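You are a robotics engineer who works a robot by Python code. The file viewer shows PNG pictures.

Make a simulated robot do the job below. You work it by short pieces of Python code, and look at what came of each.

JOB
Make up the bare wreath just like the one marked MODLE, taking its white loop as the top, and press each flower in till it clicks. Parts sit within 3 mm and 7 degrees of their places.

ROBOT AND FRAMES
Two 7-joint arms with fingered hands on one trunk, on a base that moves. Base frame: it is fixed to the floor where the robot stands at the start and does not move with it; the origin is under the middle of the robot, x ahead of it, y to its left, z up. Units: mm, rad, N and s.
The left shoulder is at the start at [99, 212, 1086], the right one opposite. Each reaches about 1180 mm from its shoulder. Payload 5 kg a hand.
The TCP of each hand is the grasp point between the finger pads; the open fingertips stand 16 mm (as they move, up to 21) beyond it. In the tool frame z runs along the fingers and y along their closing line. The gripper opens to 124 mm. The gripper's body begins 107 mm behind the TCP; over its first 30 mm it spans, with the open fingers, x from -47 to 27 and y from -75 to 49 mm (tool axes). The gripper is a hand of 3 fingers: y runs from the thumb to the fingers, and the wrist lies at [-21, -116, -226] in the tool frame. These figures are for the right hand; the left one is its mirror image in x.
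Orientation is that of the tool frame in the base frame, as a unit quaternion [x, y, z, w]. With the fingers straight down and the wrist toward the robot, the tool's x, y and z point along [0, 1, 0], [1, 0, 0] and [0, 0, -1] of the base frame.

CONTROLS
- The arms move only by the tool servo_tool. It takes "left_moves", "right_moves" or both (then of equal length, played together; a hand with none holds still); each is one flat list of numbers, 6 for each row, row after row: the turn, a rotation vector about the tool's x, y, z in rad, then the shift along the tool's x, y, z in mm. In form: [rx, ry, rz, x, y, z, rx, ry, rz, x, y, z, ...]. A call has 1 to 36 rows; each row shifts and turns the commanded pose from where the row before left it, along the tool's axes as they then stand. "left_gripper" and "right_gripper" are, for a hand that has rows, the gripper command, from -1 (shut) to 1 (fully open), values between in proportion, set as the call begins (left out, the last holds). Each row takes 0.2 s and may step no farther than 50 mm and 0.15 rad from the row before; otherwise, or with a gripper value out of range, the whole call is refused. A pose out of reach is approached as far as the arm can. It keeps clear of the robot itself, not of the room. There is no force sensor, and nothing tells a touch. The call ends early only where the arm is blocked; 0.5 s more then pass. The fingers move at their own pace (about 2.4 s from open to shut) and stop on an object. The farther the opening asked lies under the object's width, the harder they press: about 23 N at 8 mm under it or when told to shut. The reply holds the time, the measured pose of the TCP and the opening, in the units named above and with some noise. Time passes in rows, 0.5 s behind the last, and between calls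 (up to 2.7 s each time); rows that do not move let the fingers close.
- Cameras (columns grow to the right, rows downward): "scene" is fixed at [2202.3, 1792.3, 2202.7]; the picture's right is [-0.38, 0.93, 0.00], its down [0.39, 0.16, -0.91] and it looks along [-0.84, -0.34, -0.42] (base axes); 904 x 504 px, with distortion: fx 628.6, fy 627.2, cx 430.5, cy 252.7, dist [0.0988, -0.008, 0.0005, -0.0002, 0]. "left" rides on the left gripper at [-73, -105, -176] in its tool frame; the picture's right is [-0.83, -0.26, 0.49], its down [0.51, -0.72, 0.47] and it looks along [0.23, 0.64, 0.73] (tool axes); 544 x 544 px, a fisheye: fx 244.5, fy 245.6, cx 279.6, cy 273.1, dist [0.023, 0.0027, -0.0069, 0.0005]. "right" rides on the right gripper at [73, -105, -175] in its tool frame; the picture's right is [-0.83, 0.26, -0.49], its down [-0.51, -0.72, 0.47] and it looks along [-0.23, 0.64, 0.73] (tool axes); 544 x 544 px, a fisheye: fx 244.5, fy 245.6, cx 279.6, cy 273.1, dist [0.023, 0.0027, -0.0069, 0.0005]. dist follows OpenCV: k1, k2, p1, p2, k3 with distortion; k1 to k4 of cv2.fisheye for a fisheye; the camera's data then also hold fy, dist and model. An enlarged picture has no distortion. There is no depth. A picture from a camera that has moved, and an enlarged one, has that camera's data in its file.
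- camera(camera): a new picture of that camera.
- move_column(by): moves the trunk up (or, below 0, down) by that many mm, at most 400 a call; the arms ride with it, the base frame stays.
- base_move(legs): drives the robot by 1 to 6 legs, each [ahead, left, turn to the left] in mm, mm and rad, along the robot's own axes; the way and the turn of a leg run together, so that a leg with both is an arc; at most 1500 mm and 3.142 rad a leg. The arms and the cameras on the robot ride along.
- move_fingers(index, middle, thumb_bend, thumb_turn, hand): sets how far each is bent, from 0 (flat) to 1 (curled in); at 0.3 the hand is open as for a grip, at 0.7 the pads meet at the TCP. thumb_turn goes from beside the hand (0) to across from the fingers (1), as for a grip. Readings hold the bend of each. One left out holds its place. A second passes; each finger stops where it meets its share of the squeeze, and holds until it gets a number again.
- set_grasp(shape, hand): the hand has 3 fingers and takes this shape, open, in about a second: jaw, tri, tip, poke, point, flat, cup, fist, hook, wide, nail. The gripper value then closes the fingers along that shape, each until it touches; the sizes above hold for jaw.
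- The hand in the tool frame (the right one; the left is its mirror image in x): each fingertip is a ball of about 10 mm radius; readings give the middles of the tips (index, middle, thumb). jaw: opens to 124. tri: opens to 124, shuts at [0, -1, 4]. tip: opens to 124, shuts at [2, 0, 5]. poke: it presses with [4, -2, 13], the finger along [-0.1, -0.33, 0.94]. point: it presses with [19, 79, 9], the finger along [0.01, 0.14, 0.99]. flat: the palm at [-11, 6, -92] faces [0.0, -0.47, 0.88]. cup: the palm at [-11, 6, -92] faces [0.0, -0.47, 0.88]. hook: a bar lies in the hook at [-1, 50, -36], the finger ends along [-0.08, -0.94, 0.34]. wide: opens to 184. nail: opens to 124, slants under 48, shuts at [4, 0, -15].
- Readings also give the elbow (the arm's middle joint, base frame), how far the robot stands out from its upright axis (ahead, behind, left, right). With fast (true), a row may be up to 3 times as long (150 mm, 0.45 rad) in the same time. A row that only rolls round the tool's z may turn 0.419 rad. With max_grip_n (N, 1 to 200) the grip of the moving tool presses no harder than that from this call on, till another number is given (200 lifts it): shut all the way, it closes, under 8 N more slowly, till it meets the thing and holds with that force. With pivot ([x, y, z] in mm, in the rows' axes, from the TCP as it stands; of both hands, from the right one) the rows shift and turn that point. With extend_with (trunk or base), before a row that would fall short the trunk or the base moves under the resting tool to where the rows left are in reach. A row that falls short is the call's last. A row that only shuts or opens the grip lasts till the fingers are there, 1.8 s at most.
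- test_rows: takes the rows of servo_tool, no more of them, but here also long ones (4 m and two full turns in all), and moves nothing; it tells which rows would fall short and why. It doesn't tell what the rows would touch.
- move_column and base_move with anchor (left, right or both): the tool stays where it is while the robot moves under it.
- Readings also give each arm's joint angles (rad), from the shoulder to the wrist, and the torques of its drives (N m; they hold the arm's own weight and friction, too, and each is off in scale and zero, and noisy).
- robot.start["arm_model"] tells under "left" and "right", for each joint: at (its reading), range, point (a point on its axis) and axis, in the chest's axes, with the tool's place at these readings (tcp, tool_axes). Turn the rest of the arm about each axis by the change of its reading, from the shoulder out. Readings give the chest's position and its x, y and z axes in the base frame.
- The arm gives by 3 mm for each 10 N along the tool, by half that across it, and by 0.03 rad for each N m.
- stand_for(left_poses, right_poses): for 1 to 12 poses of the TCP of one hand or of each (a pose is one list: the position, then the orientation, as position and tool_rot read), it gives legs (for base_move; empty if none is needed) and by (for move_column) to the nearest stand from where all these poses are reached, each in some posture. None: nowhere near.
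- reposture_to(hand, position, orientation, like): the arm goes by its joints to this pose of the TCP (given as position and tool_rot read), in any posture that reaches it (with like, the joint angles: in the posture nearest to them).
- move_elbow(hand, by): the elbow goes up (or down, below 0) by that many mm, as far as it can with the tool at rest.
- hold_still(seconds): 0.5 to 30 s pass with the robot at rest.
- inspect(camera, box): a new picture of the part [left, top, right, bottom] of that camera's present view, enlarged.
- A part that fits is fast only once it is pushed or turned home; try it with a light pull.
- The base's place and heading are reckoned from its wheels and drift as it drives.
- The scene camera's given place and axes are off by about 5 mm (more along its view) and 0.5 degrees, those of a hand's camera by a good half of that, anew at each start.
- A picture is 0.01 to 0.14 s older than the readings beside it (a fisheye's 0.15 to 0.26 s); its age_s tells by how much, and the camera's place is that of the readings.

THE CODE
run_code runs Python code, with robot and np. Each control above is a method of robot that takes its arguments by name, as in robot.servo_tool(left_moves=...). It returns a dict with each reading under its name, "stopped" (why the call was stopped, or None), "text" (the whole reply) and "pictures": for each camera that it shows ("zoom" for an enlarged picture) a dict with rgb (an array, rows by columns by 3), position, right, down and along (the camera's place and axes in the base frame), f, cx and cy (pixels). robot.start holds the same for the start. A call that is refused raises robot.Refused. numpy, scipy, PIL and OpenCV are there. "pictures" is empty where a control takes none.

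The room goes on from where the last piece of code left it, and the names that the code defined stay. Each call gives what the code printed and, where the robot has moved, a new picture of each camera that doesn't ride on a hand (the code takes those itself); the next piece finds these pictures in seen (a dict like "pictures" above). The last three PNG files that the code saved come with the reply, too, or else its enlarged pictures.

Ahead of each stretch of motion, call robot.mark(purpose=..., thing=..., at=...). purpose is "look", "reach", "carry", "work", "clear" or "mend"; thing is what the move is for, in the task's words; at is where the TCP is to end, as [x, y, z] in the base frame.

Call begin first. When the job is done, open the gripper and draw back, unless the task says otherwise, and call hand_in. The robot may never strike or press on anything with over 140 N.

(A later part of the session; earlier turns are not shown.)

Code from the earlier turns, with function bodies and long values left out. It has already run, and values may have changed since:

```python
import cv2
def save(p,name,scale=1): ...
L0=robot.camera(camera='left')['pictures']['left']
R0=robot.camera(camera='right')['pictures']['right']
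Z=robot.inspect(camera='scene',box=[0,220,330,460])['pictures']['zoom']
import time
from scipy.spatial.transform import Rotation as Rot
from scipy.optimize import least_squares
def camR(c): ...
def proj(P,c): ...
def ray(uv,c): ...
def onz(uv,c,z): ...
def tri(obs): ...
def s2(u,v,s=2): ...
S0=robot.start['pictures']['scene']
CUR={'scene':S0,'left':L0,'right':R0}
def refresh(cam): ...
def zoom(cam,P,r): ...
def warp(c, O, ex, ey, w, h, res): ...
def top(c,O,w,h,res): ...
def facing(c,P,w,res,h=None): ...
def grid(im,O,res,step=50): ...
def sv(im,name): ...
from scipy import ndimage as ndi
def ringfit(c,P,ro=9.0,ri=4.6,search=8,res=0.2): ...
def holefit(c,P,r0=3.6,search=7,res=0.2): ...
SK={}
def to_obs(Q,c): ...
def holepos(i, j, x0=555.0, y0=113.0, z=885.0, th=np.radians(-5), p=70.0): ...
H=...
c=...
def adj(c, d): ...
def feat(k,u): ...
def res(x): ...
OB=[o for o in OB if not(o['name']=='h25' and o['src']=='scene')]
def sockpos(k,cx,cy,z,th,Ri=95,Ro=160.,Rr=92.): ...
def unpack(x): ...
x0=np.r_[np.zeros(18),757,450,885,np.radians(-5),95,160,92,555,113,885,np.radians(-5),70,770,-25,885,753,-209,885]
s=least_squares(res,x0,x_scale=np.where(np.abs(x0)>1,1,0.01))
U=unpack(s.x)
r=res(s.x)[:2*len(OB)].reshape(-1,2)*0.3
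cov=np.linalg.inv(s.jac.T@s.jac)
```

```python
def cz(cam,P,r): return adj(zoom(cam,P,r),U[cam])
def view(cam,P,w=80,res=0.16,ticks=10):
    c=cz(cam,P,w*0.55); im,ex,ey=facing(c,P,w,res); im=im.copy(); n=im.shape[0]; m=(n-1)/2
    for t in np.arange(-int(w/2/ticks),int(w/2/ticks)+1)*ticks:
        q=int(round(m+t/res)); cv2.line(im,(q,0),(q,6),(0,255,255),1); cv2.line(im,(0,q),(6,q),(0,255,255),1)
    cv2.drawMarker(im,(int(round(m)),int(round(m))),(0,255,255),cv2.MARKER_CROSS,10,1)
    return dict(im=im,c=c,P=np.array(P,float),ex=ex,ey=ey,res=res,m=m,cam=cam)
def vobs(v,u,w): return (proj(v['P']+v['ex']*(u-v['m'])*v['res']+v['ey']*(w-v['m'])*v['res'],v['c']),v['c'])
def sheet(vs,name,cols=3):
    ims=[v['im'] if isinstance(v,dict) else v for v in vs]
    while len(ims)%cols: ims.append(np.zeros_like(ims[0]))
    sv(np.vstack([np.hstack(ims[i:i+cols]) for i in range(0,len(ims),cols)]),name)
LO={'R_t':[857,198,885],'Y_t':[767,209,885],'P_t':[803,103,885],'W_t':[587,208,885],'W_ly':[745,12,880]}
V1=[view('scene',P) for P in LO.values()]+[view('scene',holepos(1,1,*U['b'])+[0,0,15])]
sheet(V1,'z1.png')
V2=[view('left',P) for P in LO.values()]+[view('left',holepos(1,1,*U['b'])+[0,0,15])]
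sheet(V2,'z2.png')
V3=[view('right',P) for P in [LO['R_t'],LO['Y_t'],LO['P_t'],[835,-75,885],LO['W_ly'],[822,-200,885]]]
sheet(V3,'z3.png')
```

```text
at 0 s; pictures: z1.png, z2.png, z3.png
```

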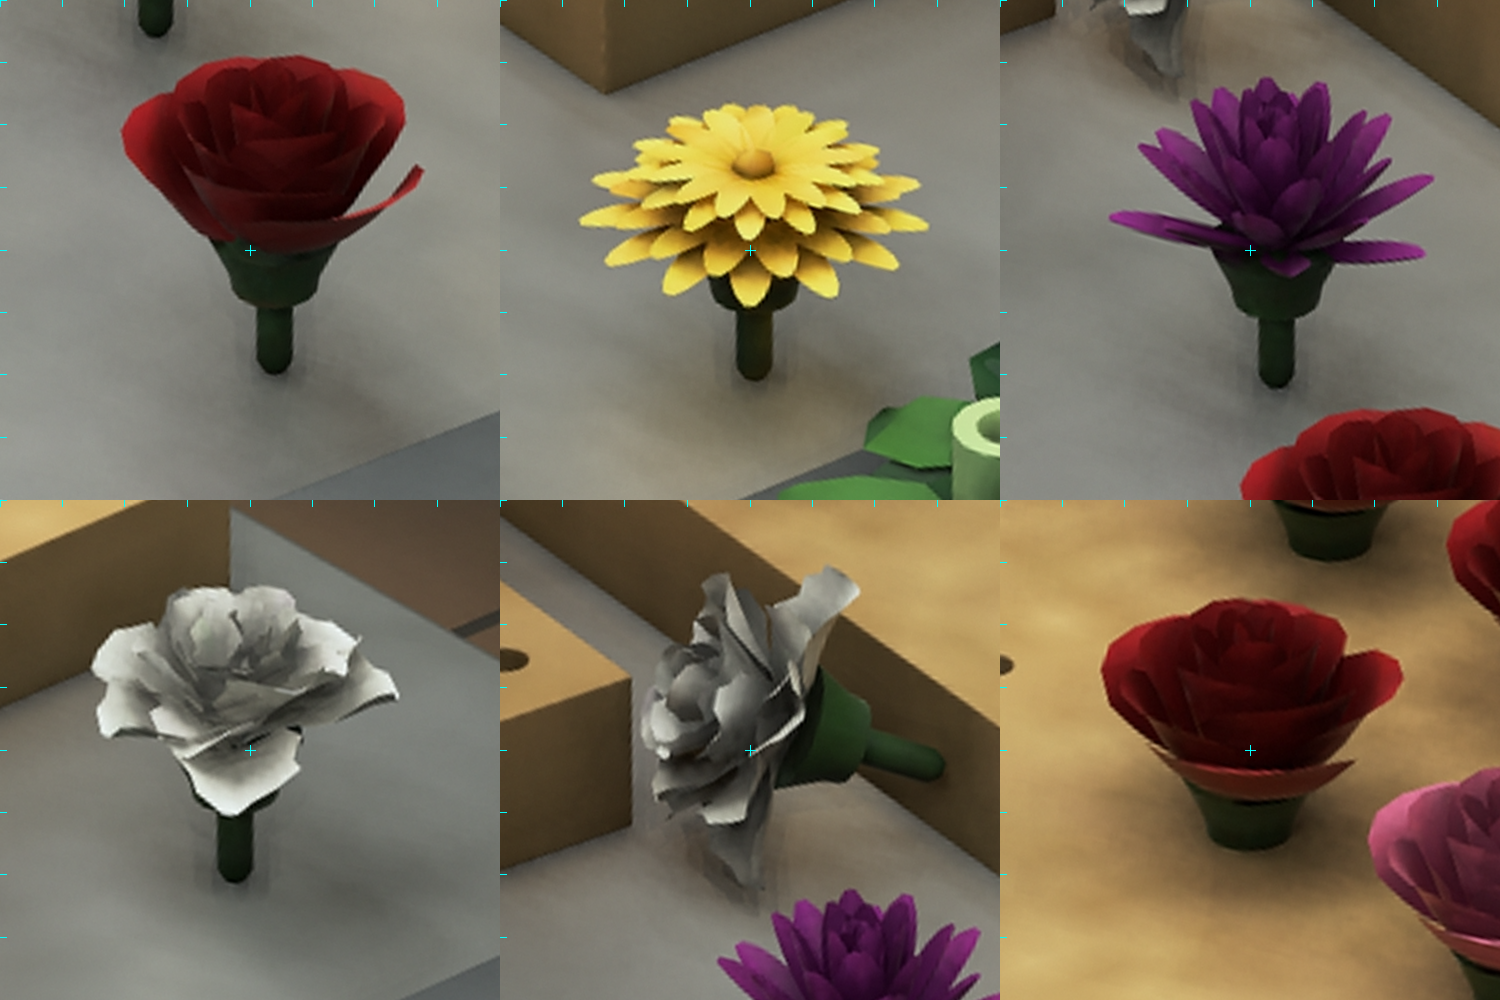

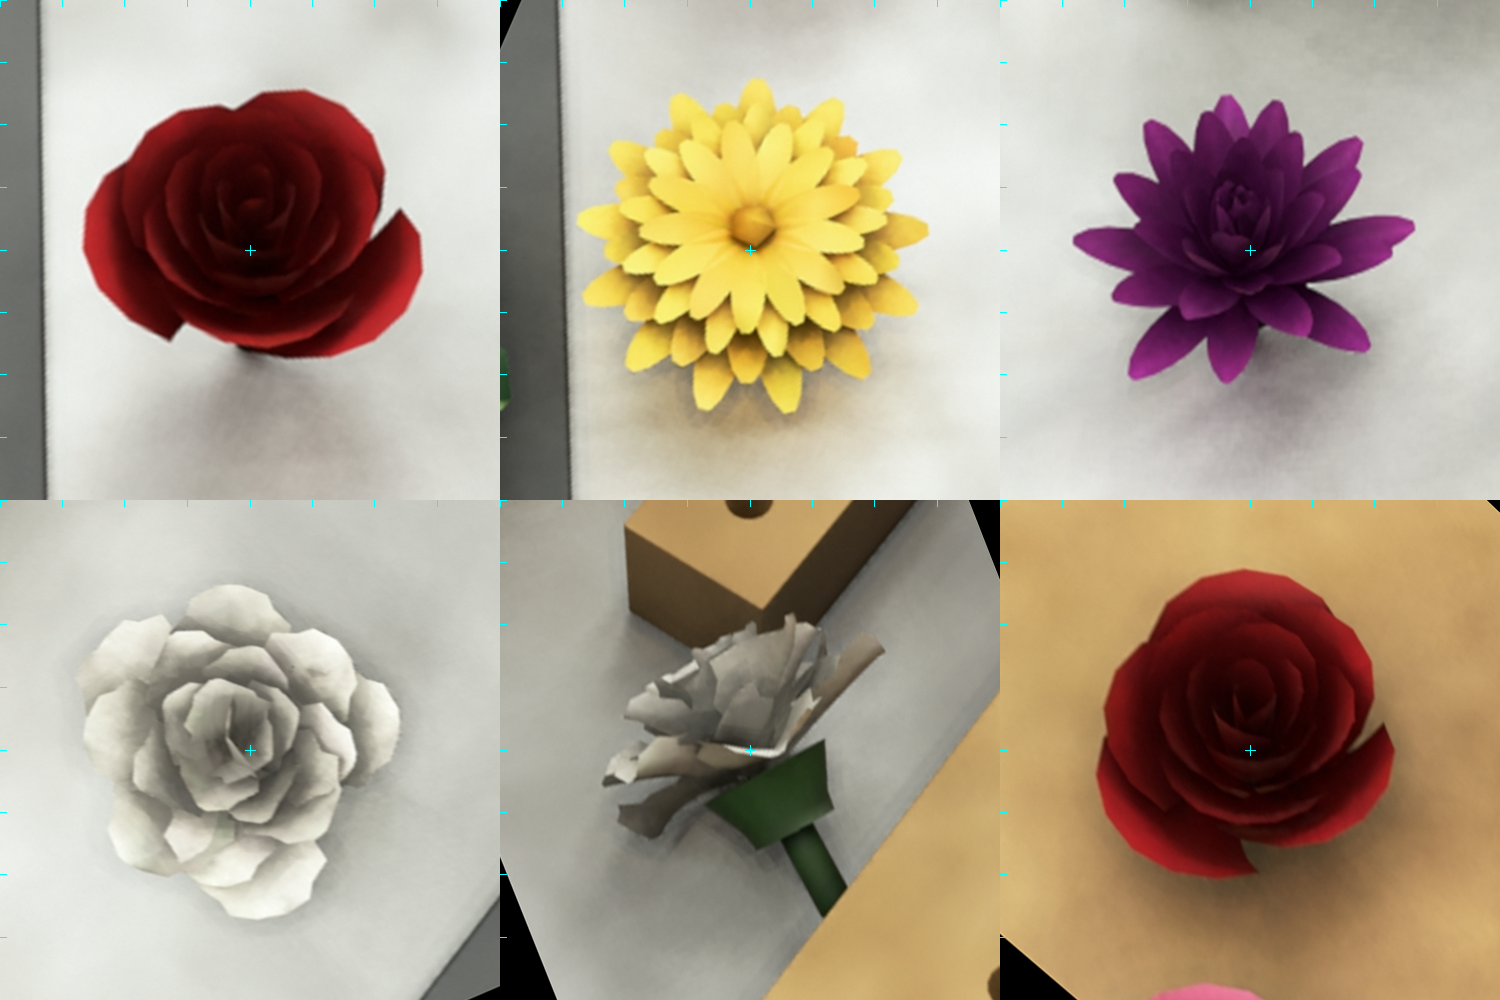

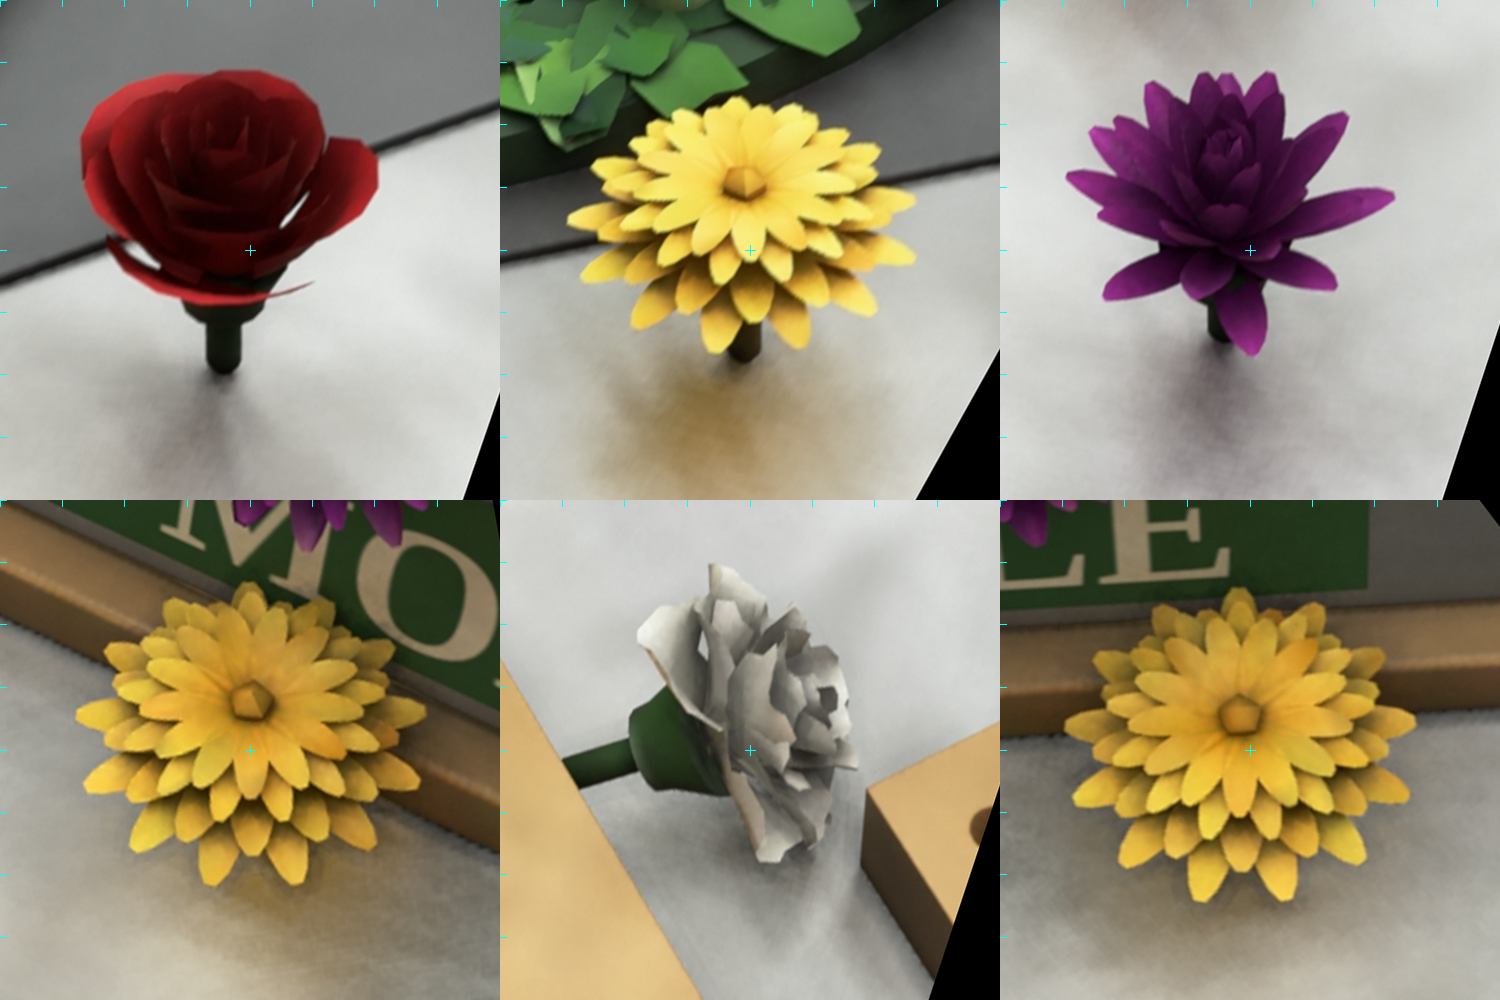

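```python
print('R tip',tri([vobs(V1[0],274,357),vobs(V3[0],224,357)]))
print('Y tip',tri([vobs(V1[1],254,362),vobs(V3[1],244,346)]))
print('Y top',tri([vobs(V1[1],254,162),vobs(V2[1],253,226),vobs(V3[1],244,183)]))
print('P tip',tri([vobs(V1[2],276,370),vobs(V3[2],225,326)]))
print('W tip',onz(*vobs(V1[3],235,365),863.5))
print('Wly base',tri([vobs(V1[4],355,238),vobs(V2[4],296,329),vobs(V3[4],150,247)]))
print('Wly top',tri([vobs(V1[4],160,200),vobs(V2[4],205,165),vobs(V3[4],335,195)]))
V4=[view('left',[835,-75,890]),view('left',[822,-200,890]),view('left',[745,-370,890],200,0.4),view('left',[690,-50,910]),view('right',[690,-50,910]),view('right',[712,-215,905]),]
sheet(V4,'z1.png')
V5=[view('scene',[690,-50,905]),view('left',[712,-215,905]),view('scene',[766,-24,875]),view('scene',sockpos('o-45',*U['w'])-[0,0,10]),view('scene',[720,135,875]),view('right',[730,-330,885],120,0.24)]
sheet(V5,'z2.png')
```

```text
R tip (array([852.29, 198.45, 862.82]), [0.0, 0.0])
Y tip (array([765.85, 208.71, 863.11]), [0.1, 0.1])
Y top (array([765.78, 208.61, 900.7 ]), [0.1, 0.1, 0.1])
P tip (array([800.31, 106.37, 862.93]), [0.0, 0.0])
W tip [588.61 206.32 863.5 ]
Wly base (array([731.27,  21.06, 881.13]), [0.5, 0.1, 0.6])
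Wly top (array([757.54,   6.92, 891.15]), [1.4, 1.8, 0.9])
at 0 s; pictures: z1.png, z2.png
```

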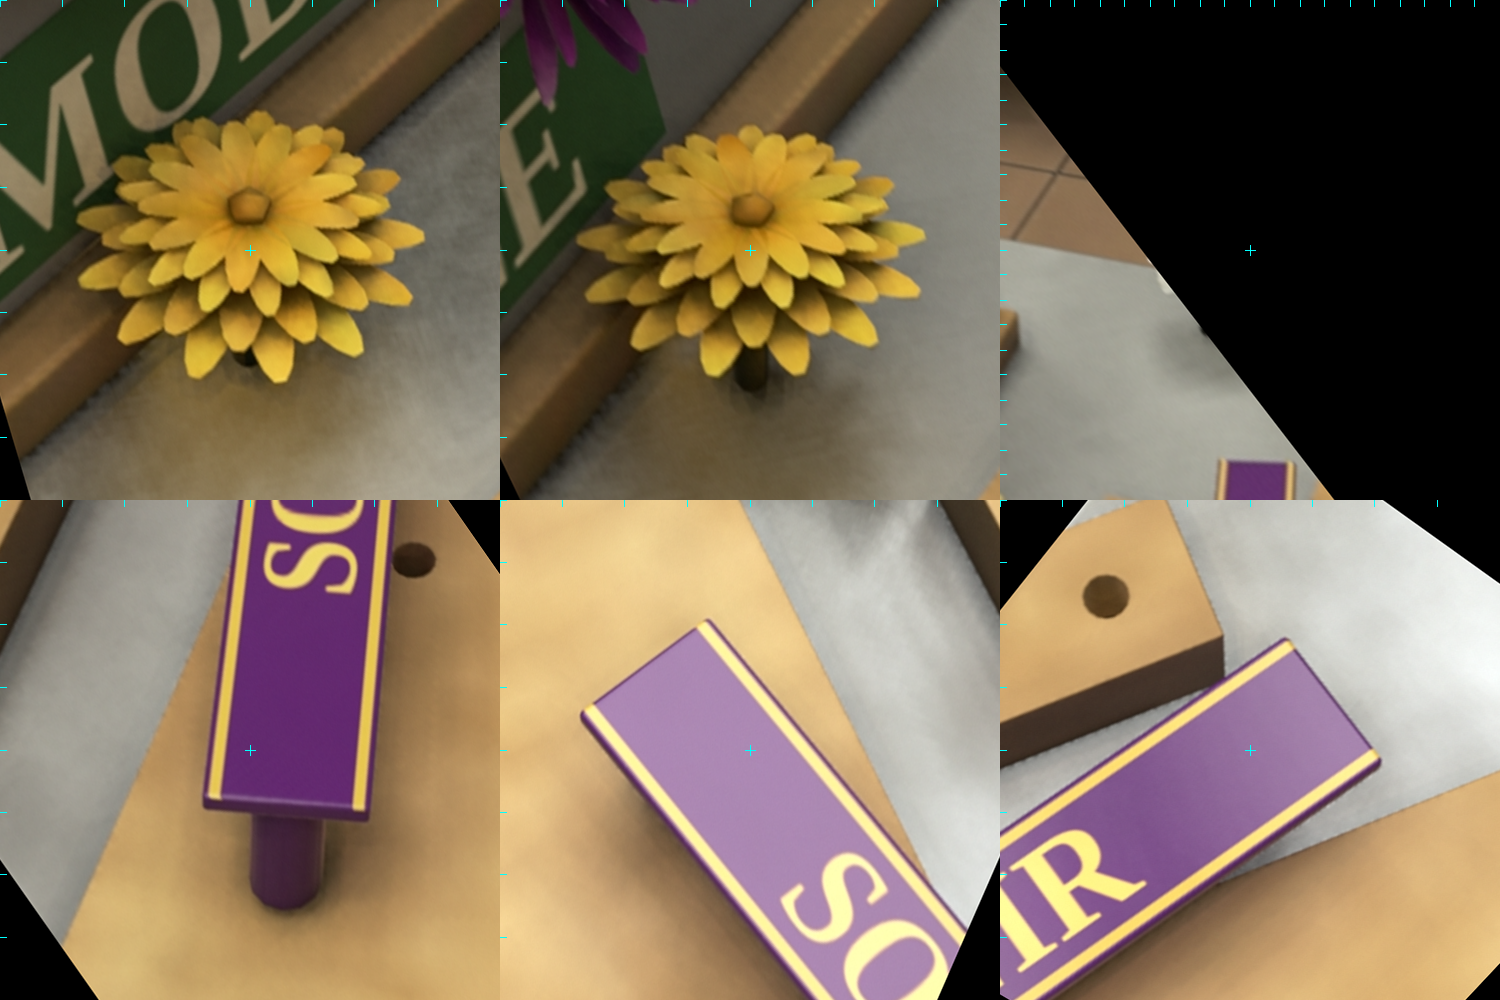

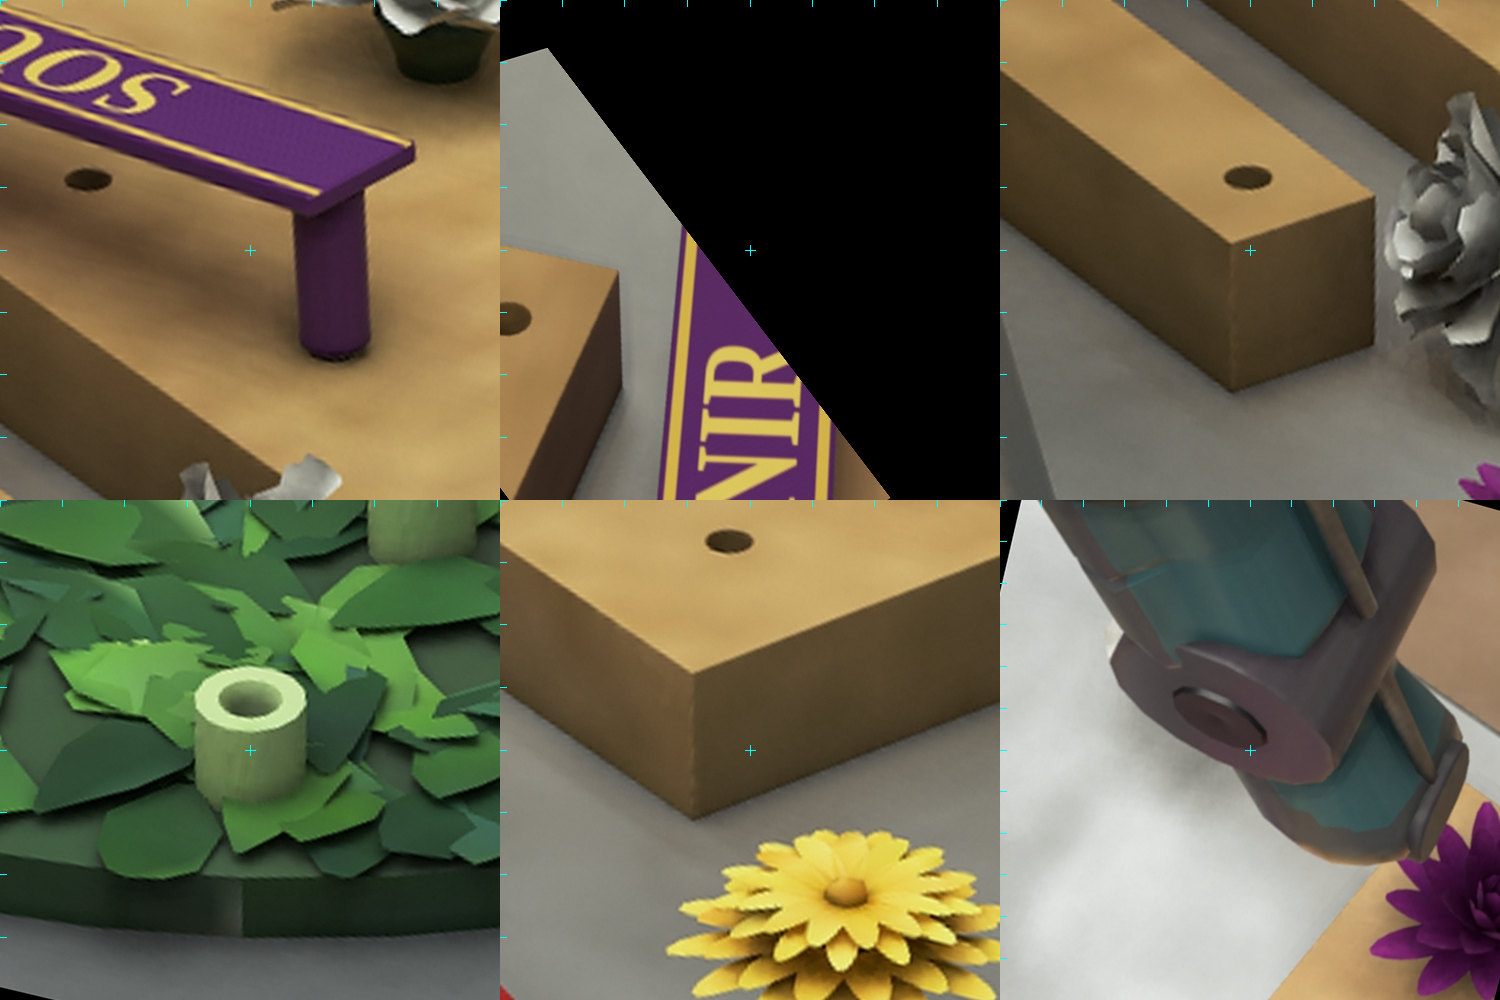

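```python
print('Y2',tri([vobs(V4[0],249,207),vobs(V3[3],252,201)]))
print('Y3',tri([vobs(V4[1],251,209),vobs(V3[5],240,216)]))
cA=tri([vobs(V4[3],204,295),vobs(V4[4],209,119),vobs(V5[0],309,207)]); cB=tri([vobs(V4[3],371,307),vobs(V4[4],81,213),vobs(V5[0],414,143)])
print('rib far-left',cA,'near-left',cB)
for z in (905,908,911): print(z,onz(*vobs(V4[5],286,138),z),onz(*vobs(V4[5],382,259),z),np.linalg.norm(onz(*vobs(V4[5],286,138),z)-cA[0]))
print('h22',holepos(2,2,*U['b']))
print('W5 tip',onz(*vobs(V4[2],207,328),863), 'petal',onz(*vobs(V4[2],165,285),893),onz(*vobs(V5[5],110,135),893))
La=adj(L0,U['left']);Ra=adj(R0,U['right'])
for n,a,b in (('red-45',(828,120),(417,82)),('yel-75',(815,230),(322,167)),('red-105',(855,335),(268,272)),('pur-135',(906,386),(282,388)),('pur-165',(967,397),(337,478)),('pur165',(1019,364),(420,540)),('pur135',(1060,303),(528,560)),('wh180',(988,322),(411,450)),('yel-120',(917,306),(345,330)),('wh-60',(887,192),(410,200)),('base L',(831,521),(215,452)),('board corner',(824,510),(221,440))):
    print(n,tri([(s2(*a),La),(s2(*b),Ra)]))
Sa=adj(Z,U['scene'])
print('board top L',tri([(s2(612,33),La),((169,99),Sa)]))
print('board top R',tri([(s2(943,270),Ra),((9,48),Sa)]))
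print('table corner',onz(s2(441,1047),Ra,860.3),onz(s2(466,980),La,860.3), onz(s2(540,676),Ra,870))
```

```text
Y2 (array([835.3 , -75.3 , 900.15]), [0.0, 0.0])
Y3 (array([ 820.66, -198.28,  900.75]), [0.3, 0.3])
rib far-left (array([692.89, -31.84, 921.94]), [0.7, 0.4, 0.5]) near-left (array([667.55, -36.05, 922.79]), [0.5, 0.4, 0.3])
905 [ 725.88 -228.75  905.  ] [ 700.95 -233.14  905.  ] 200.36645482294693
908 [ 725.09 -228.29  908.  ] [ 700.35 -232.65  908.  ] 199.56011276737587
911 [ 724.31 -227.84  911.  ] [ 699.76 -232.16  911.  ] 198.79992905862707
h22 [681.78 -39.08 888.32]
W5 tip [ 758.26 -350.25  863.  ] petal [ 771.5  -336.98  893.  ] [ 773.02 -333.62  893.  ]
red-45 (array([ 907.14,  -12.65, 1244.52]), [0.1, 0.1])
yel-75 (array([ 901.76,   27.57, 1171.38]), [1.1, 1.1])
red-105 (array([ 870.2 ,   31.06, 1095.36]), [1.5, 1.5])
pur-135 (array([ 853.18,  -10.82, 1023.78]), [1.1, 1.1])
pur-165 (array([836.05, -80.52, 984.11]), [1.4, 1.4])
pur165 (array([ 828.55, -161.17,  986.21]), [0.5, 0.5])
pur135 (array([ 829.15, -233.29, 1032.12]), [0.0, 0.0])
wh180 (array([ 850.61, -124.02, 1041.87]), [0.2, 0.2])
yel-120 (array([ 870.98,  -42.46, 1085.51]), [0.3, 0.3])
wh-60 (array([ 896.  ,  -45.26, 1178.87]), [0.2, 0.2])
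base L (array([865.81,  77.89, 866.72]), [1.8, 1.8])
board corner (array([877.37,  78.85, 874.66]), [2.1, 2.1])
board top L (array([1009.13,   63.57, 1346.07]), [1.7, 1.7])
board top R (array([ 966.46, -338.39, 1344.26]), [0.7, 0.7])
table corner [ 462.01 -359.49  860.3 ] [550.43 669.58 860.3 ] [ 835.03 -329.93  870.  ]
at 0 s; pictures: none, as the robot has not moved
```

```python
from scipy.spatial.transform import Slerp
R0m=np.array([[0,1,0],[1,0,0],[0,0,-1.]]).T   # columns: tool x,y,z
def Rz(d): return Rot.from_euler('z',d,degrees=True).as_matrix()
def ori(yaw,pitch=0,roll=0):
    # yaw about the vertical; pitch about tool x (fingers forward along tool y), roll about tool y
    return Rz(yaw)@R0m@Rot.from_euler('y',roll,degrees=True).as_matrix()@Rot.from_euler('x',-pitch,degrees=True).as_matrix()
st=robot.start
CMD={h:[np.array(st[h+'_position'],float),R0m.copy()] for h in ('left','right')}
def rows_from(start,poses):
    p,R=start; out=[]
    for q,Q in poses:
        out+=list(Rot.from_matrix(R.T@Q).as_rotvec())+list(R.T@(np.array(q)-p)); p,R=np.array(q,float),Q
    return [float(round(v,6)) for v in out]
def test(h,poses,start=None):
    return robot.test_rows(**{h+'_moves':rows_from(start or CMD[h],poses)})
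r=test('left',[([750,440,960],ori(0))]); print({k:v for k,v in r.items() if k!='pictures'})
for P in ([905,470,912],[600,490,912],[780,600,912],[615,36,908],[520,-305,908],[760,-352,896]):
    for yaw in (-90,-60,-45,0,45,90):
        r=test('left',[([P[0],P[1],1000],ori(yaw)),(P,ori(yaw))]); print(P,yaw,r['text'][:200].replace('\n',' | '))
```

```text
{'stopped': None, 'text': 'every row is in reach\nleft fingertips at the last pose, as now bent (base frame): [[821.0, 430.0, 956.0], [821.0, 455.0, 955.0], [678.0, 439.0, 958.0]]', 'every row is in reach': '', 'left fingertips at the last pose, as now bent (base frame)': [[821.0, 430.0, 956.0], [821.0, 455.0, 955.0], [678.0, 439.0, 958.0]]}
[905, 470, 912] -90 every row is in reach | left fingertips at the last pose, as now bent (base frame): [[896.0, 398.0, 908.0], [921.0, 398.0, 907.0], [905.0, 541.0, 910.0]]
[905, 470, 912] -60 every row is in reach | left fingertips at the last pose, as now bent (base frame): [[932.0, 403.0, 908.0], [954.0, 416.0, 907.0], [869.0, 532.0, 910.0]]
[905, 470, 912] -45 every row is in reach | left fingertips at the last pose, as now bent (base frame): [[948.0, 413.0, 908.0], [966.0, 430.0, 907.0], [854.0, 520.0, 910.0]]
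[905, 470, 912] 0 every row is in reach | left fingertips at the last pose, as now bent (base frame): [[976.0, 460.0, 908.0], [976.0, 485.0, 907.0], [833.0, 469.0, 910.0]]
[905, 470, 912] 45 every row is in reach | left fingertips at the last pose, as now bent (base frame): [[961.0, 513.0, 908.0], [943.0, 531.0, 907.0], [854.0, 418.0, 910.0]]
[905, 470, 912] 90 every row is in reach | left fingertips at the last pose, as now bent (base frame): [[914.0, 540.0, 908.0], [889.0, 540.0, 907.0], [905.0, 397.0, 910.0]]
[600, 490, 912] -90 every row is in reach | left fingertips at the last pose, as now bent (base frame): [[591.0, 418.0, 908.0], [616.0, 418.0, 907.0], [600.0, 561.0, 910.0]]
[600, 490, 912] -60 every row is in reach | left fingertips at the last pose, as now bent (base frame): [[627.0, 423.0, 908.0], [649.0, 436.0, 907.0], [564.0, 552.0, 910.0]]
[600, 490, 912] -45 every row is in reach | left fingertips at the last pose, as now bent (base frame): [[643.0, 433.0, 908.0], [661.0, 450.0, 907.0], [549.0, 540.0, 910.0]]
[600, 490, 912] 0 every row is in reach | left fingertips at the last pose, as now bent (base frame): [[671.0, 480.0, 908.0], [671.0, 505.0, 907.0], [528.0, 489.0, 910.0]]
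[600, 490, 912] 45 every row is in reach | left fingertips at the last pose, as now bent (base frame): [[656.0, 533.0, 908.0], [638.0, 551.0, 907.0], [549.0, 438.0, 910.0]]
[600, 490, 912] 90 left hand would fall short: row 1 (row 1: joint 1, 6 at its end (1 is at the shoulder); short by 23.0 mm and 0.14 rad; another posture of the arm reaches the last pose; with extend_with the robot look
[780, 600, 912] -90 every row is in reach | left fingertips at the last pose, as now bent (base frame): [[771.0, 528.0, 908.0], [796.0, 528.0, 907.0], [780.0, 671.0, 910.0]]
[780, 600, 912] -60 every row is in reach | left fingertips at the last pose, as now bent (base frame): [[807.0, 533.0, 908.0], [829.0, 546.0, 907.0], [744.0, 662.0, 910.0]]
[780, 600, 912] -45 every row is in reach | left fingertips at the last pose, as now bent (base frame): [[823.0, 543.0, 908.0], [841.0, 560.0, 907.0], [729.0, 650.0, 910.0]]
[780, 600, 912] 0 every row is in reach | left fingertips at the last pose, as now bent (base frame): [[851.0, 590.0, 908.0], [851.0, 615.0, 907.0], [708.0, 599.0, 910.0]]
[780, 600, 912] 45 every row is in reach | left fingertips at the last pose, as now bent (base frame): [[836.0, 643.0, 908.0], [818.0, 661.0, 907.0], [729.0, 548.0, 910.0]]
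[780, 600, 912] 90 every row is in reach | left fingertips at the last pose, as now bent (base frame): [[789.0, 670.0, 908.0], [764.0, 670.0, 907.0], [780.0, 527.0, 910.0]]
[615, 36, 908] -90 every row is in reach | left fingertips at the last pose, as now bent (base frame): [[606.0, -36.0, 905.0], [631.0, -36.0, 904.0], [615.0, 107.0, 907.0]]
[615, 36, 908] -60 every row is in reach | left fingertips at the last pose, as now bent (base frame): [[642.0, -31.0, 905.0], [664.0, -18.0, 904.0], [579.0, 98.0, 907.0]]
[615, 36, 908] -45 every row is in reach | left fingertips at the last pose, as now bent (base frame): [[659.0, -21.0, 905.0], [676.0, -4.0, 904.0], [564.0, 86.0, 907.0]]
[615, 36, 908] 0 every row is in reach | left fingertips at the last pose, as now bent (base frame): [[686.0, 26.0, 905.0], [686.0, 51.0, 904.0], [543.0, 35.0, 907.0]]
[615, 36, 908] 45 every row is in reach | left fingertips at the last pose, as now bent (base frame): [[671.0, 79.0, 905.0], [654.0, 97.0, 904.0], [564.0, -16.0, 907.0]]
[615, 36, 908] 90 every row is in reach | left fingertips at the last pose, as now bent (base frame): [[624.0, 106.0, 905.0], [599.0, 106.0, 904.0], [615.0, -37.0, 907.0]]
[520, -305, 908] -90 every row is in reach | left fingertips at the last pose, as now bent (base frame): [[511.0, -377.0, 905.0], [536.0, -377.0, 904.0], [520.0, -234.0, 907.0]]
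[520, -305, 908] -60 every row is in reach | left fingertips at the last pose, as now bent (base frame): [[548.0, -372.0, 905.0], [569.0, -359.0, 904.0], [484.0, -243.0, 907.0]]
[520, -305, 908] -45 every row is in reach | left fingertips at the last pose, as now bent (base frame): [[564.0, -362.0, 905.0], [581.0, -345.0, 904.0], [469.0, -255.0, 907.0]]
[520, -305, 908] 0 every row is in reach | left fingertips at the last pose, as now bent (base frame): [[591.0, -315.0, 905.0], [591.0, -290.0, 904.0], [448.0, -306.0, 907.0]]
[520, -305, 908] 45 left hand would fall short: row 1, 2 (row 1: the arm would meet the other arm; short by 148.0 mm and 0.175 rad; another posture of the arm reaches the last pose; with extend_with the robot looks for a
[520, -305, 908] 90 left hand would fall short: row 1, 2 (row 1: the arm would meet the other arm; short by 176.0 mm and 0.401 rad; the last pose is in reach with the trunk moved by 50.0 mm; with extend_with the robot lo
[760, -352, 896] -90 left hand would fall short: row 1, 2 (row 1: the arm would meet the other arm; short by 85.0 mm and 0.192 rad; the last pose is in reach with the trunk moved by 50.0 mm; with extend_with the robot loo
[760, -352, 896] -60 left hand would fall short: row 1, 2 (row 1: the arm would meet the other arm; short by 94.0 mm and 0.14 rad; the last pose is in reach with the trunk moved by 50.0 mm; with extend_with the robot look
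[760, -352, 896] -45 left hand would fall short: row 1, 2 (row 1: the arm would meet the other arm; short by 109.0 mm and 0.122 rad; the last pose is in reach with the trunk moved by 50.0 mm; with extend_with the robot lo
[760, -352, 896] 0 left hand would fall short: row 1, 2 (row 1: the arm would meet the other arm; short by 219.0 mm and 0.0 rad; another posture of the arm reaches the last pose; with extend_with the robot looks for a p
[760, -352, 896] 45 left hand would fall short: row 1, 2 (row 1: the arm would meet the other arm; short by 279.0 mm and 0.314 rad; the last pose is in reach with the trunk moved by 50.0 mm; with extend_with the robot lo
[760, -352, 896] 90 left hand would fall short: row 1, 2 (row 1: the arm would meet the other arm; short by 313.0 mm and 0.733 rad; no clear posture reaches the last pose from here; it does with the base 71.0 mm ahead an
at 0 s; pictures: scene
```

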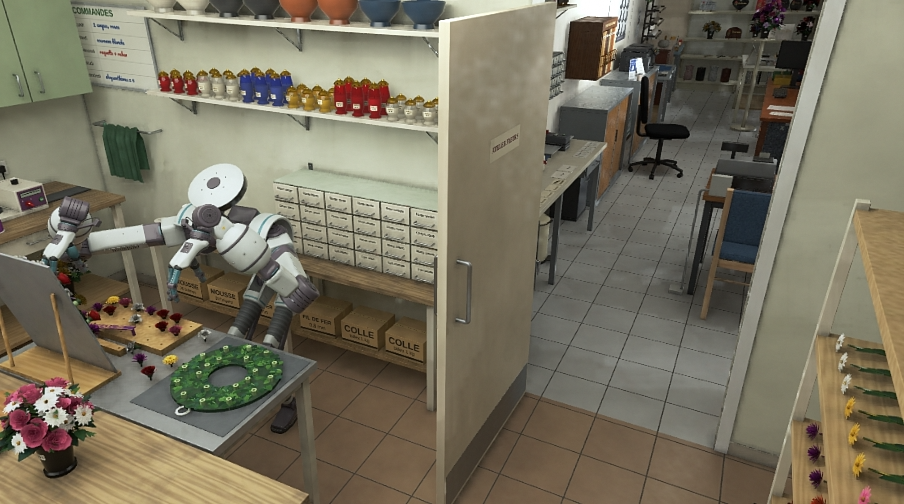

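```python
Sfull=adj(S0,U['scene'])
print('desk corner',onz((123,196),Sfull,880),onz((0,235),Sfull,880),' leg foot',onz(s2(697,963),Ra,0),onz(s2(750,697),Ra,0))
print('door foot',onz((527,395),Sfull,0),onz((445,504),Sfull,0), onz(s2(575,1010),La,0))
AM=robot.start['arm_model']
def fk(h,q,cp,cA):
    m=AM[h]; T=np.eye(4); pts=[]
    for i in range(7):
        p=np.array(m['point'][i]); a=np.array(m['axis'][i]); a=a/np.linalg.norm(a)
        pts.append((T@np.r_[p,1])[:3])
        Rm=Rot.from_rotvec(a*(q[i]-m['at'][i])).as_matrix(); A=np.eye(4); A[:3,:3]=Rm; A[:3,3]=p-Rm@p; T=T@A
    C=np.array(cA).T; tcp=(T@np.r_[m['tcp'],1])[:3]; Rt=T[:3,:3]@np.array(m['tool_axes']).T
    return np.array([cp+C@p for p in pts]),cp+C@tcp,C@Rt
cp=np.array(st['chest position']);cA=st['chest axes']
for h in('left','right'):
    pts,t,Rt=fk(h,st[h+'_joint angles'],cp,cA); print(h,pts,t)
CAMT={'left':np.array([-73,-105,-176.]),'right':np.array([73,-105,-175.])}
def camat(h,p,R):
    s=1 if h=='right' else -1
    c=dict(CUR[h]); c.pop('rgb',None); c['position']=np.array(p)+R@CAMT[h]
    M0=camR(R0 if h=='right' else L0)@R0m   # rows in tool axes
    c['right'],c['down'],c['along']=M0@R.T; return c
for p,yaw,pit in (([560,-560,1000],40,20),([560,-560,1000],30,25),([520,-560,1000],45,25),([560,-600,1020],45,15)):
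    R=ori(yaw,pit); c=camat('right',p,R)
    print(p,yaw,pit,'cam',c['position'],'z',R[:,2],'wrist',p+R@[-21,-116,-226],proj([[750,440,893],[600,490,893],[905,400,893],[600,-100,910],[760,-352,893],[510,-305,910],[835,-75,900]],c).round().tolist())
    print(test('right',[(p,R)])['text'][:150])
```

```text
desk corner [ -522.94 -1317.24   880.  ] [  164.88 -1406.26   880.  ]  leg foot [  526.13 -1514.39     0.  ] [ 1603.   -1588.53     0.  ]
door foot [-664.36 1219.19    0.  ] [ 226.08 1066.61    0.  ] [ 289.21 1073.48    0.  ]
left [[  99.05  128.   1086.4 ]
 [  99.05  211.8  1086.4 ]
 [ 195.06  317.31 1070.71]
 [ 437.96  550.47 1061.72]
 [ 510.58  492.69 1174.26]
 [ 604.44  324.25 1404.36]
 [ 637.47  324.34 1360.44]] [ 719.79  303.16 1178.71]
right [[  99.05 -127.9  1086.4 ]
 [  99.05 -211.6  1086.4 ]
 [ 191.96 -320.28 1074.33]
 [ 431.3  -557.23 1068.8 ]
 [ 510.25 -476.62 1161.21]
 [ 614.58 -264.32 1346.17]
 [ 647.71 -264.25 1302.21]] [ 730.24 -242.7  1120.6 ]
[560, -560, 1000] 40 20 cam [ 391.64 -605.97 1128.53] z [ 0.26  0.22 -0.94] wrist [ 430.78 -695.84 1172.7 ] [[150.0, 122.0], [115.0, 110.0], [183.0, 134.0], [146.0, 169.0], [250.0, 250.0], [125.0, 222.0], [219.0, 183.0]]
right hand would fall short: row 1 (row 1: joint 7 at its end (1 is at the shoulder); short by 161.0 mm and 0.332 rad; another posture of the arm reac
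[560, -560, 1000] 30 25 cam [ 377.04 -581.34 1114.23] z [ 0.37  0.21 -0.91] wrist [ 396.74 -678.51 1155.8 ] [[103.0, 124.0], [68.0, 114.0], [138.0, 135.0], [107.0, 174.0], [222.0, 251.0], [94.0, 233.0], [181.0, 184.0]]
right hand would fall short: row 1 (row 1: joint 7 at its end (1 is at the shoulder); short by 129.0 mm and 0.244 rad; another posture of the arm reac
[520, -560, 1000] 45 25 cam [ 348.79 -627.97 1114.23] z [ 0.3   0.3  -0.91] wrist [ 392.97 -716.73 1155.8 ] [[168.0, 146.0], [136.0, 133.0], [199.0, 160.0], [171.0, 189.0], [266.0, 268.0], [156.0, 233.0], [235.0, 207.0]]
right hand would fall short: row 1 (row 1: joint 7 at its end (1 is at the shoulder); short by 186.0 mm and 0.401 rad; another posture of the arm reac
[560, -600, 1020] 45 15 cam [ 404.64 -652.12 1161.86] z [ 0.18  0.18 -0.97] wrist [ 454.26 -735.44 1208.28] [[173.0, 114.0], [140.0, 103.0], [206.0, 126.0], [163.0, 160.0], [254.0, 239.0], [137.0, 208.0], [234.0, 175.0]]
right hand would fall short: row 1 (row 1: joint 7 at its end (1 is at the shoulder); short by 193.0 mm and 0.384 rad; another posture of the arm reac
at 0 s; pictures: scene
```

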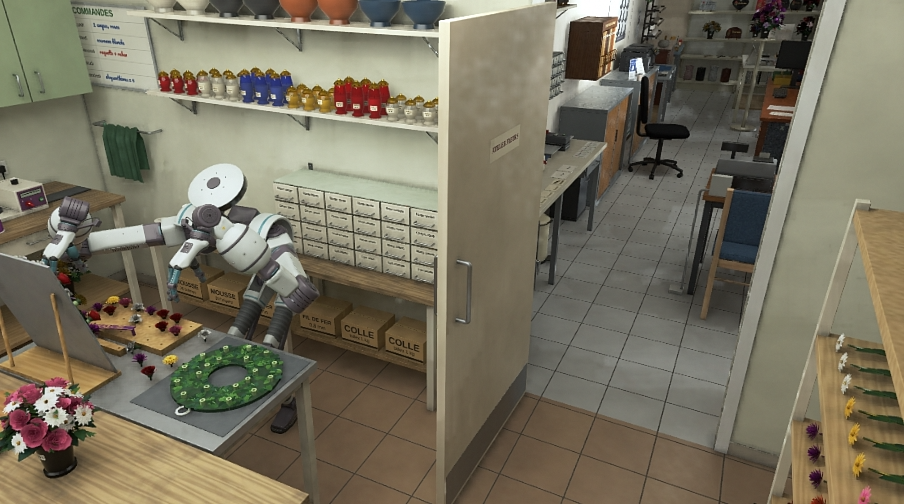

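```python
t0=time.time()
for p in ([700,-620,1000],[640,-620,1000],[700,-680,1000]):
  for yaw,pit,rol in ((20,20,0),(30,20,0),(40,20,0),(50,20,0),(30,30,0),(45,30,0),(20,20,20),(20,20,-20),(60,25,0)):
    R=ori(yaw,pit,rol); c=camat('right',p,R)
    uv=proj([[750,440,893],[600,490,893],[600,-100,910],[760,-352,893],[510,-305,910]],c).round()
    print(p,yaw,pit,rol,'cam',c['position'].round(),uv.tolist(),test('right',[(p,R)])['text'][:110].replace('\n',' '))
print(time.time()-t0)
```

```text
[700, -620, 1000] 20 20 0 cam [ 526. -606. 1129.] [[32.0, 98.0], [-3.0, 97.0], [6.0, 156.0], [129.0, 225.0], [-34.0, 237.0]] right hand would fall short: row 1 (row 1: joint 7 at its end (1 is at the shoulder); short by 113.0 mm and 0.
[700, -620, 1000] 30 20 0 cam [ 526. -636. 1129.] [[76.0, 102.0], [41.0, 96.0], [46.0, 149.0], [155.0, 225.0], [-0.0, 212.0]] right hand would fall short: row 1 (row 1: joint 7 at its end (1 is at the shoulder); short by 158.0 mm and 0.
[700, -620, 1000] 40 20 0 cam [ 532. -666. 1129.] [[117.0, 110.0], [84.0, 100.0], [85.0, 149.0], [180.0, 228.0], [35.0, 197.0]] right hand would fall short: row 1 (row 1: joint 7 at its end (1 is at the shoulder); short by 189.0 mm and 0.
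[700, -620, 1000] 50 20 0 cam [ 542. -695. 1129.] [[157.0, 122.0], [125.0, 109.0], [122.0, 153.0], [203.0, 234.0], [70.0, 188.0]] right hand would fall short: row 1 (row 1: joint 7 at its end (1 is at the shoulder); short by 211.0 mm and 0.
[700, -620, 1000] 30 30 0 cam [ 509. -646. 1099.] [[64.0, 126.0], [30.0, 116.0], [37.0, 165.0], [144.0, 244.0], [-9.0, 215.0]] right hand would fall short: row 1 (row 1: joint 7 at its end (1 is at the shoulder); short by 158.0 mm and 0.
[700, -620, 1000] 45 30 0 cam [ 522. -695. 1099.] [[122.0, 144.0], [91.0, 131.0], [93.0, 172.0], [180.0, 252.0], [44.0, 203.0]] right hand would fall short: row 1 (row 1: joint 7 at its end (1 is at the shoulder); short by 202.0 mm and 0.
[700, -620, 1000] 20 20 20 cam [ 543. -651. 1146.] [[30.0, 189.0], [-4.0, 198.0], [19.0, 247.0], [143.0, 273.0], [1.0, 324.0]] right hand would fall short: row 1 (row 1: joint 7 at its end (1 is at the shoulder); short by 109.0 mm and 0.
[700, -620, 1000] 20 20 -20 cam [ 513. -568. 1096.] [[74.0, 7.0], [43.0, -6.0], [31.0, 53.0], [133.0, 170.0], [-39.0, 125.0]] right hand would fall short: row 1 (row 1: joint 7 at its end (1 is at the shoulder); short by 111.0 mm and 0.
[700, -620, 1000] 60 25 0 cam [ 552. -730. 1114.] [[185.0, 152.0], [156.0, 137.0], [150.0, 173.0], [219.0, 253.0], [99.0, 194.0]] right hand would fall short: row 1 (row 1: joint 7 at its end (1 is at the shoulder); short by 231.0 mm and 0.
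[640, -620, 1000] 20 20 0 cam [ 466. -606. 1129.] [[46.0, 99.0], [10.0, 96.0], [33.0, 152.0], [156.0, 219.0], [5.0, 224.0]] right hand would fall short: row 1 (row 1: joint 7 at its end (1 is at the shoulder); short by 118.0 mm and 0.
[640, -620, 1000] 30 20 0 cam [ 466. -636. 1129.] [[89.0, 104.0], [54.0, 97.0], [72.0, 150.0], [182.0, 223.0], [38.0, 207.0]] right hand would fall short: row 1 (row 1: joint 7 at its end (1 is at the shoulder); short by 158.0 mm and 0.
[640, -620, 1000] 40 20 0 cam [ 472. -666. 1129.] [[130.0, 113.0], [97.0, 103.0], [110.0, 153.0], [206.0, 230.0], [72.0, 198.0]] right hand would fall short: row 1 (row 1: joint 7 at its end (1 is at the shoulder); short by 189.0 mm and 0.
[640, -620, 1000] 50 20 0 cam [ 482. -695. 1129.] [[169.0, 126.0], [138.0, 113.0], [145.0, 159.0], [229.0, 239.0], [104.0, 194.0]] right hand would fall short: row 1 (row 1: joint 7 at its end (1 is at the shoulder); short by 215.0 mm and 0.
[640, -620, 1000] 30 30 0 cam [ 449. -646. 1099.] [[76.0, 129.0], [43.0, 119.0], [63.0, 168.0], [170.0, 244.0], [30.0, 215.0]] right hand would fall short: row 1 (row 1: joint 7 at its end (1 is at the shoulder); short by 162.0 mm and 0.
[640, -620, 1000] 45 30 0 cam [ 462. -695. 1099.] [[134.0, 149.0], [103.0, 136.0], [115.0, 179.0], [205.0, 256.0], [79.0, 210.0]] right hand would fall short: row 1 (row 1: joint 7 at its end (1 is at the shoulder); short by 204.0 mm and 0.
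[640, -620, 1000] 20 20 20 cam [ 483. -651. 1146.] [[43.0, 185.0], [8.0, 193.0], [43.0, 237.0], [167.0, 260.0], [33.0, 304.0]] right hand would fall short: row 1 (row 1: joint 7 at its end (1 is at the shoulder); short by 122.0 mm and 0.
[640, -620, 1000] 20 20 -20 cam [ 453. -568. 1096.] [[87.0, 12.0], [55.0, -2.0], [58.0, 59.0], [161.0, 173.0], [6.0, 124.0]] right hand would fall short: row 1 (row 1: joint 7 at its end (1 is at the shoulder); short by 96.0 mm and 0.1
[640, -620, 1000] 60 25 0 cam [ 492. -730. 1114.] [[196.0, 157.0], [168.0, 142.0], [171.0, 181.0], [244.0, 260.0], [129.0, 204.0]] right hand would fall short: row 1 (row 1: joint 7 at its end (1 is at the shoulder); short by 230.0 mm and 0.
[700, -680, 1000] 20 20 0 cam [ 526. -666. 1129.] [[30.0, 95.0], [-3.0, 94.0], [3.0, 144.0], [112.0, 204.0], [-36.0, 210.0]] right hand would fall short: row 1 (row 1: joint 7 at its end (1 is at the shoulder); short by 160.0 mm and 0.
[700, -680, 1000] 30 20 0 cam [ 526. -696. 1129.] [[74.0, 98.0], [41.0, 93.0], [45.0, 139.0], [141.0, 205.0], [1.0, 189.0]] right hand would fall short: row 1 (row 1: joint 7 at its end (1 is at the shoulder); short by 203.0 mm and 0.
[700, -680, 1000] 40 20 0 cam [ 532. -726. 1129.] [[116.0, 107.0], [84.0, 97.0], [85.0, 140.0], [169.0, 209.0], [39.0, 177.0]] right hand would fall short: row 1 (row 1: joint 7 at its end (1 is at the shoulder); short by 229.0 mm and 0.
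[700, -680, 1000] 50 20 0 cam [ 542. -755. 1129.] [[156.0, 118.0], [126.0, 107.0], [122.0, 145.0], [195.0, 216.0], [76.0, 172.0]] right hand would fall short: row 1 (row 1: joint 7 at its end (1 is at the shoulder); short by 257.0 mm and 0.
[700, -680, 1000] 30 30 0 cam [ 509. -706. 1099.] [[62.0, 123.0], [30.0, 113.0], [36.0, 155.0], [130.0, 225.0], [-7.0, 194.0]] right hand would fall short: row 1 (row 1: joint 7 at its end (1 is at the shoulder); short by 203.0 mm and 0.
[700, -680, 1000] 45 30 0 cam [ 522. -755. 1099.] [[121.0, 141.0], [91.0, 129.0], [92.0, 164.0], [170.0, 235.0], [48.0, 188.0]] right hand would fall short: row 1 (row 1: joint 7 at its end (1 is at the shoulder); short by 245.0 mm and 0.
[700, -680, 1000] 20 20 20 cam [ 543. -711. 1146.] [[27.0, 186.0], [-5.0, 195.0], [15.0, 238.0], [124.0, 260.0], [-6.0, 302.0]] right hand would fall short: row 1 (row 1: joint 7 at its end (1 is at the shoulder); short by 157.0 mm and 0.
[700, -680, 1000] 20 20 -20 cam [ 513. -628. 1096.] [[73.0, 3.0], [44.0, -9.0], [33.0, 40.0], [121.0, 142.0], [-30.0, 94.0]] right hand would fall short: row 1 (row 1: joint 7 at its end (1 is at the shoulder); short by 159.0 mm and 0.
[700, -680, 1000] 60 25 0 cam [ 552. -790. 1114.] [[184.0, 149.0], [157.0, 135.0], [151.0, 166.0], [214.0, 237.0], [105.0, 182.0]] right hand would fall short: row 1 (row 1: joint 7 at its end (1 is at the shoulder); short by 276.0 mm and 0.
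8.00486707687378
at 0 s; pictures: scene
```

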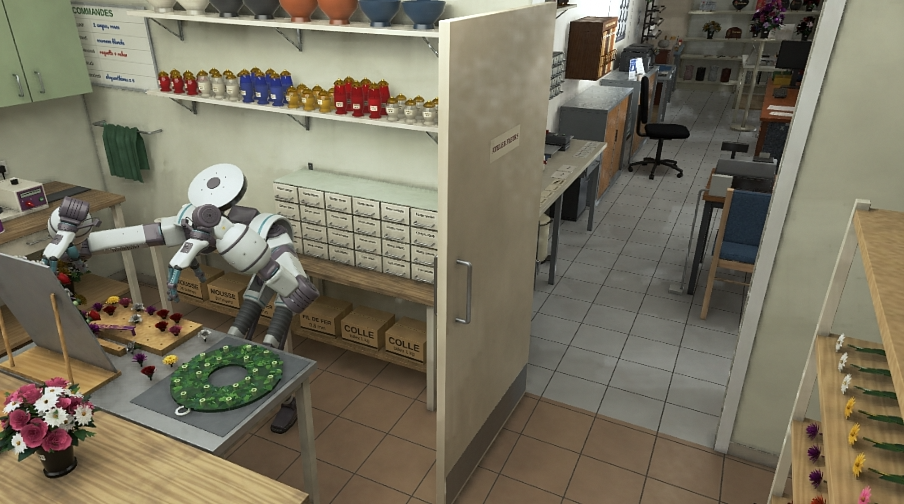

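```python
rng=np.random.default_rng(0)
q0=np.array(st['right_joint angles']); lo,hi=np.array(AM['right']['range']).T
Mt=camR(R0)@R0m
def offax(p,R,P):
    cpos=p+R@CAMT['right']; X=(np.array(P)-cpos)@R; X=X/np.linalg.norm(X,axis=1)[:,None]; return cpos,np.degrees(np.arccos(X@Mt[2])),X@Mt[0]
TG=[[750,440,893],[600,490,893],[905,400,893],[600,-100,910],[830,-150,900]]
def cost(q):
    pts,p,R=fk('right',q,cp,cA); cpos,a,xr=offax(p,R,TG)
    hand=np.array([p+R@np.array(v) for v in ([0,80,10],[0,-80,10],[0,50,-120],[73,-105,-175],[-21,-116,-226])])
    r=list(np.maximum(a-50,0)/3)+list(np.maximum(xr[:4]+0.12,0)*30)
    r+=list(np.maximum(hand[:,1]+520,0)/10)+[max(0,cpos[2]-1130)/20,max(0,1040-cpos[2])/20]
    r+=list((q-q0)*1.5)
    return np.array(r)
for k in range(6):
    s=least_squares(cost,np.clip(q0+rng.normal(size=7)*0.4*(k>0),lo+.16,hi-.16),bounds=(lo+0.15,hi-0.15))
    pts,p,R=fk('right',s.x,cp,cA); cpos,a,xr=offax(p,R,TG)
    print(round(s.cost,1),s.x,'tcp',p.round(),'z',R[:,2],'y',R[:,1],'cam',cpos.round(),'elbow',pts[3].round(),a.round(),xr)
print(test('right',[(p,R)])['text'][:300])
```

```text
1.6 [ 1.67  1.08 -0.57  1.09 -1.31  1.86 -2.23] tcp [ 742. -536.  951.] z [-0.34  0.87 -0.35] y [ 0.58 -0.1  -0.81] cam [ 795. -644. 1131.] elbow [ 325. -623.  988.] [50. 50. 50. 42. 38.] [-0.73 -0.68 -0.76 -0.5  -0.6 ]
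1.6 [ 1.67  1.08 -0.57  1.09 -1.31  1.86 -2.23] tcp [ 742. -536.  951.] z [-0.34  0.87 -0.35] y [ 0.58 -0.1  -0.81] cam [ 795. -644. 1131.] elbow [ 325. -623.  988.] [50. 50. 50. 42. 38.] [-0.73 -0.68 -0.76 -0.5  -0.6 ]
1.6 [ 1.67  1.08 -0.57  1.09 -1.31  1.86 -2.23] tcp [ 742. -536.  951.] z [-0.34  0.87 -0.35] y [ 0.58 -0.1  -0.81] cam [ 795. -644. 1131.] elbow [ 325. -623.  988.] [50. 50. 50. 42. 38.] [-0.73 -0.68 -0.76 -0.5  -0.6 ]
1.6 [ 1.67  1.08 -0.57  1.09 -1.31  1.86 -2.23] tcp [ 742. -536.  951.] z [-0.34  0.87 -0.35] y [ 0.58 -0.1  -0.81] cam [ 795. -644. 1131.] elbow [ 325. -623.  988.] [50. 50. 50. 42. 38.] [-0.73 -0.68 -0.76 -0.5  -0.6 ]
1.6 [ 1.67  1.08 -0.57  1.09 -1.31  1.86 -2.23] tcp [ 742. -536.  951.] z [-0.34  0.87 -0.35] y [ 0.58 -0.1  -0.81] cam [ 795. -644. 1131.] elbow [ 325. -623.  988.] [50. 50. 50. 42. 38.] [-0.73 -0.68 -0.76 -0.5  -0.6 ]
1.6 [ 1.67  1.08 -0.57  1.09 -1.31  1.86 -2.23] tcp [ 742. -536.  951.] z [-0.34  0.87 -0.35] y [ 0.58 -0.1  -0.81] cam [ 795. -644. 1131.] elbow [ 325. -623.  988.] [50. 50. 50. 42. 38.] [-0.73 -0.68 -0.76 -0.5  -0.6 ]
every row is in reach
right fingertips at the last pose, as now bent (base frame): [[789.0, -536.0, 897.0], [771.0, -547.0, 884.0], [700.0, -528.0, 1009.0]]
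at 0 s; pictures: scene
```

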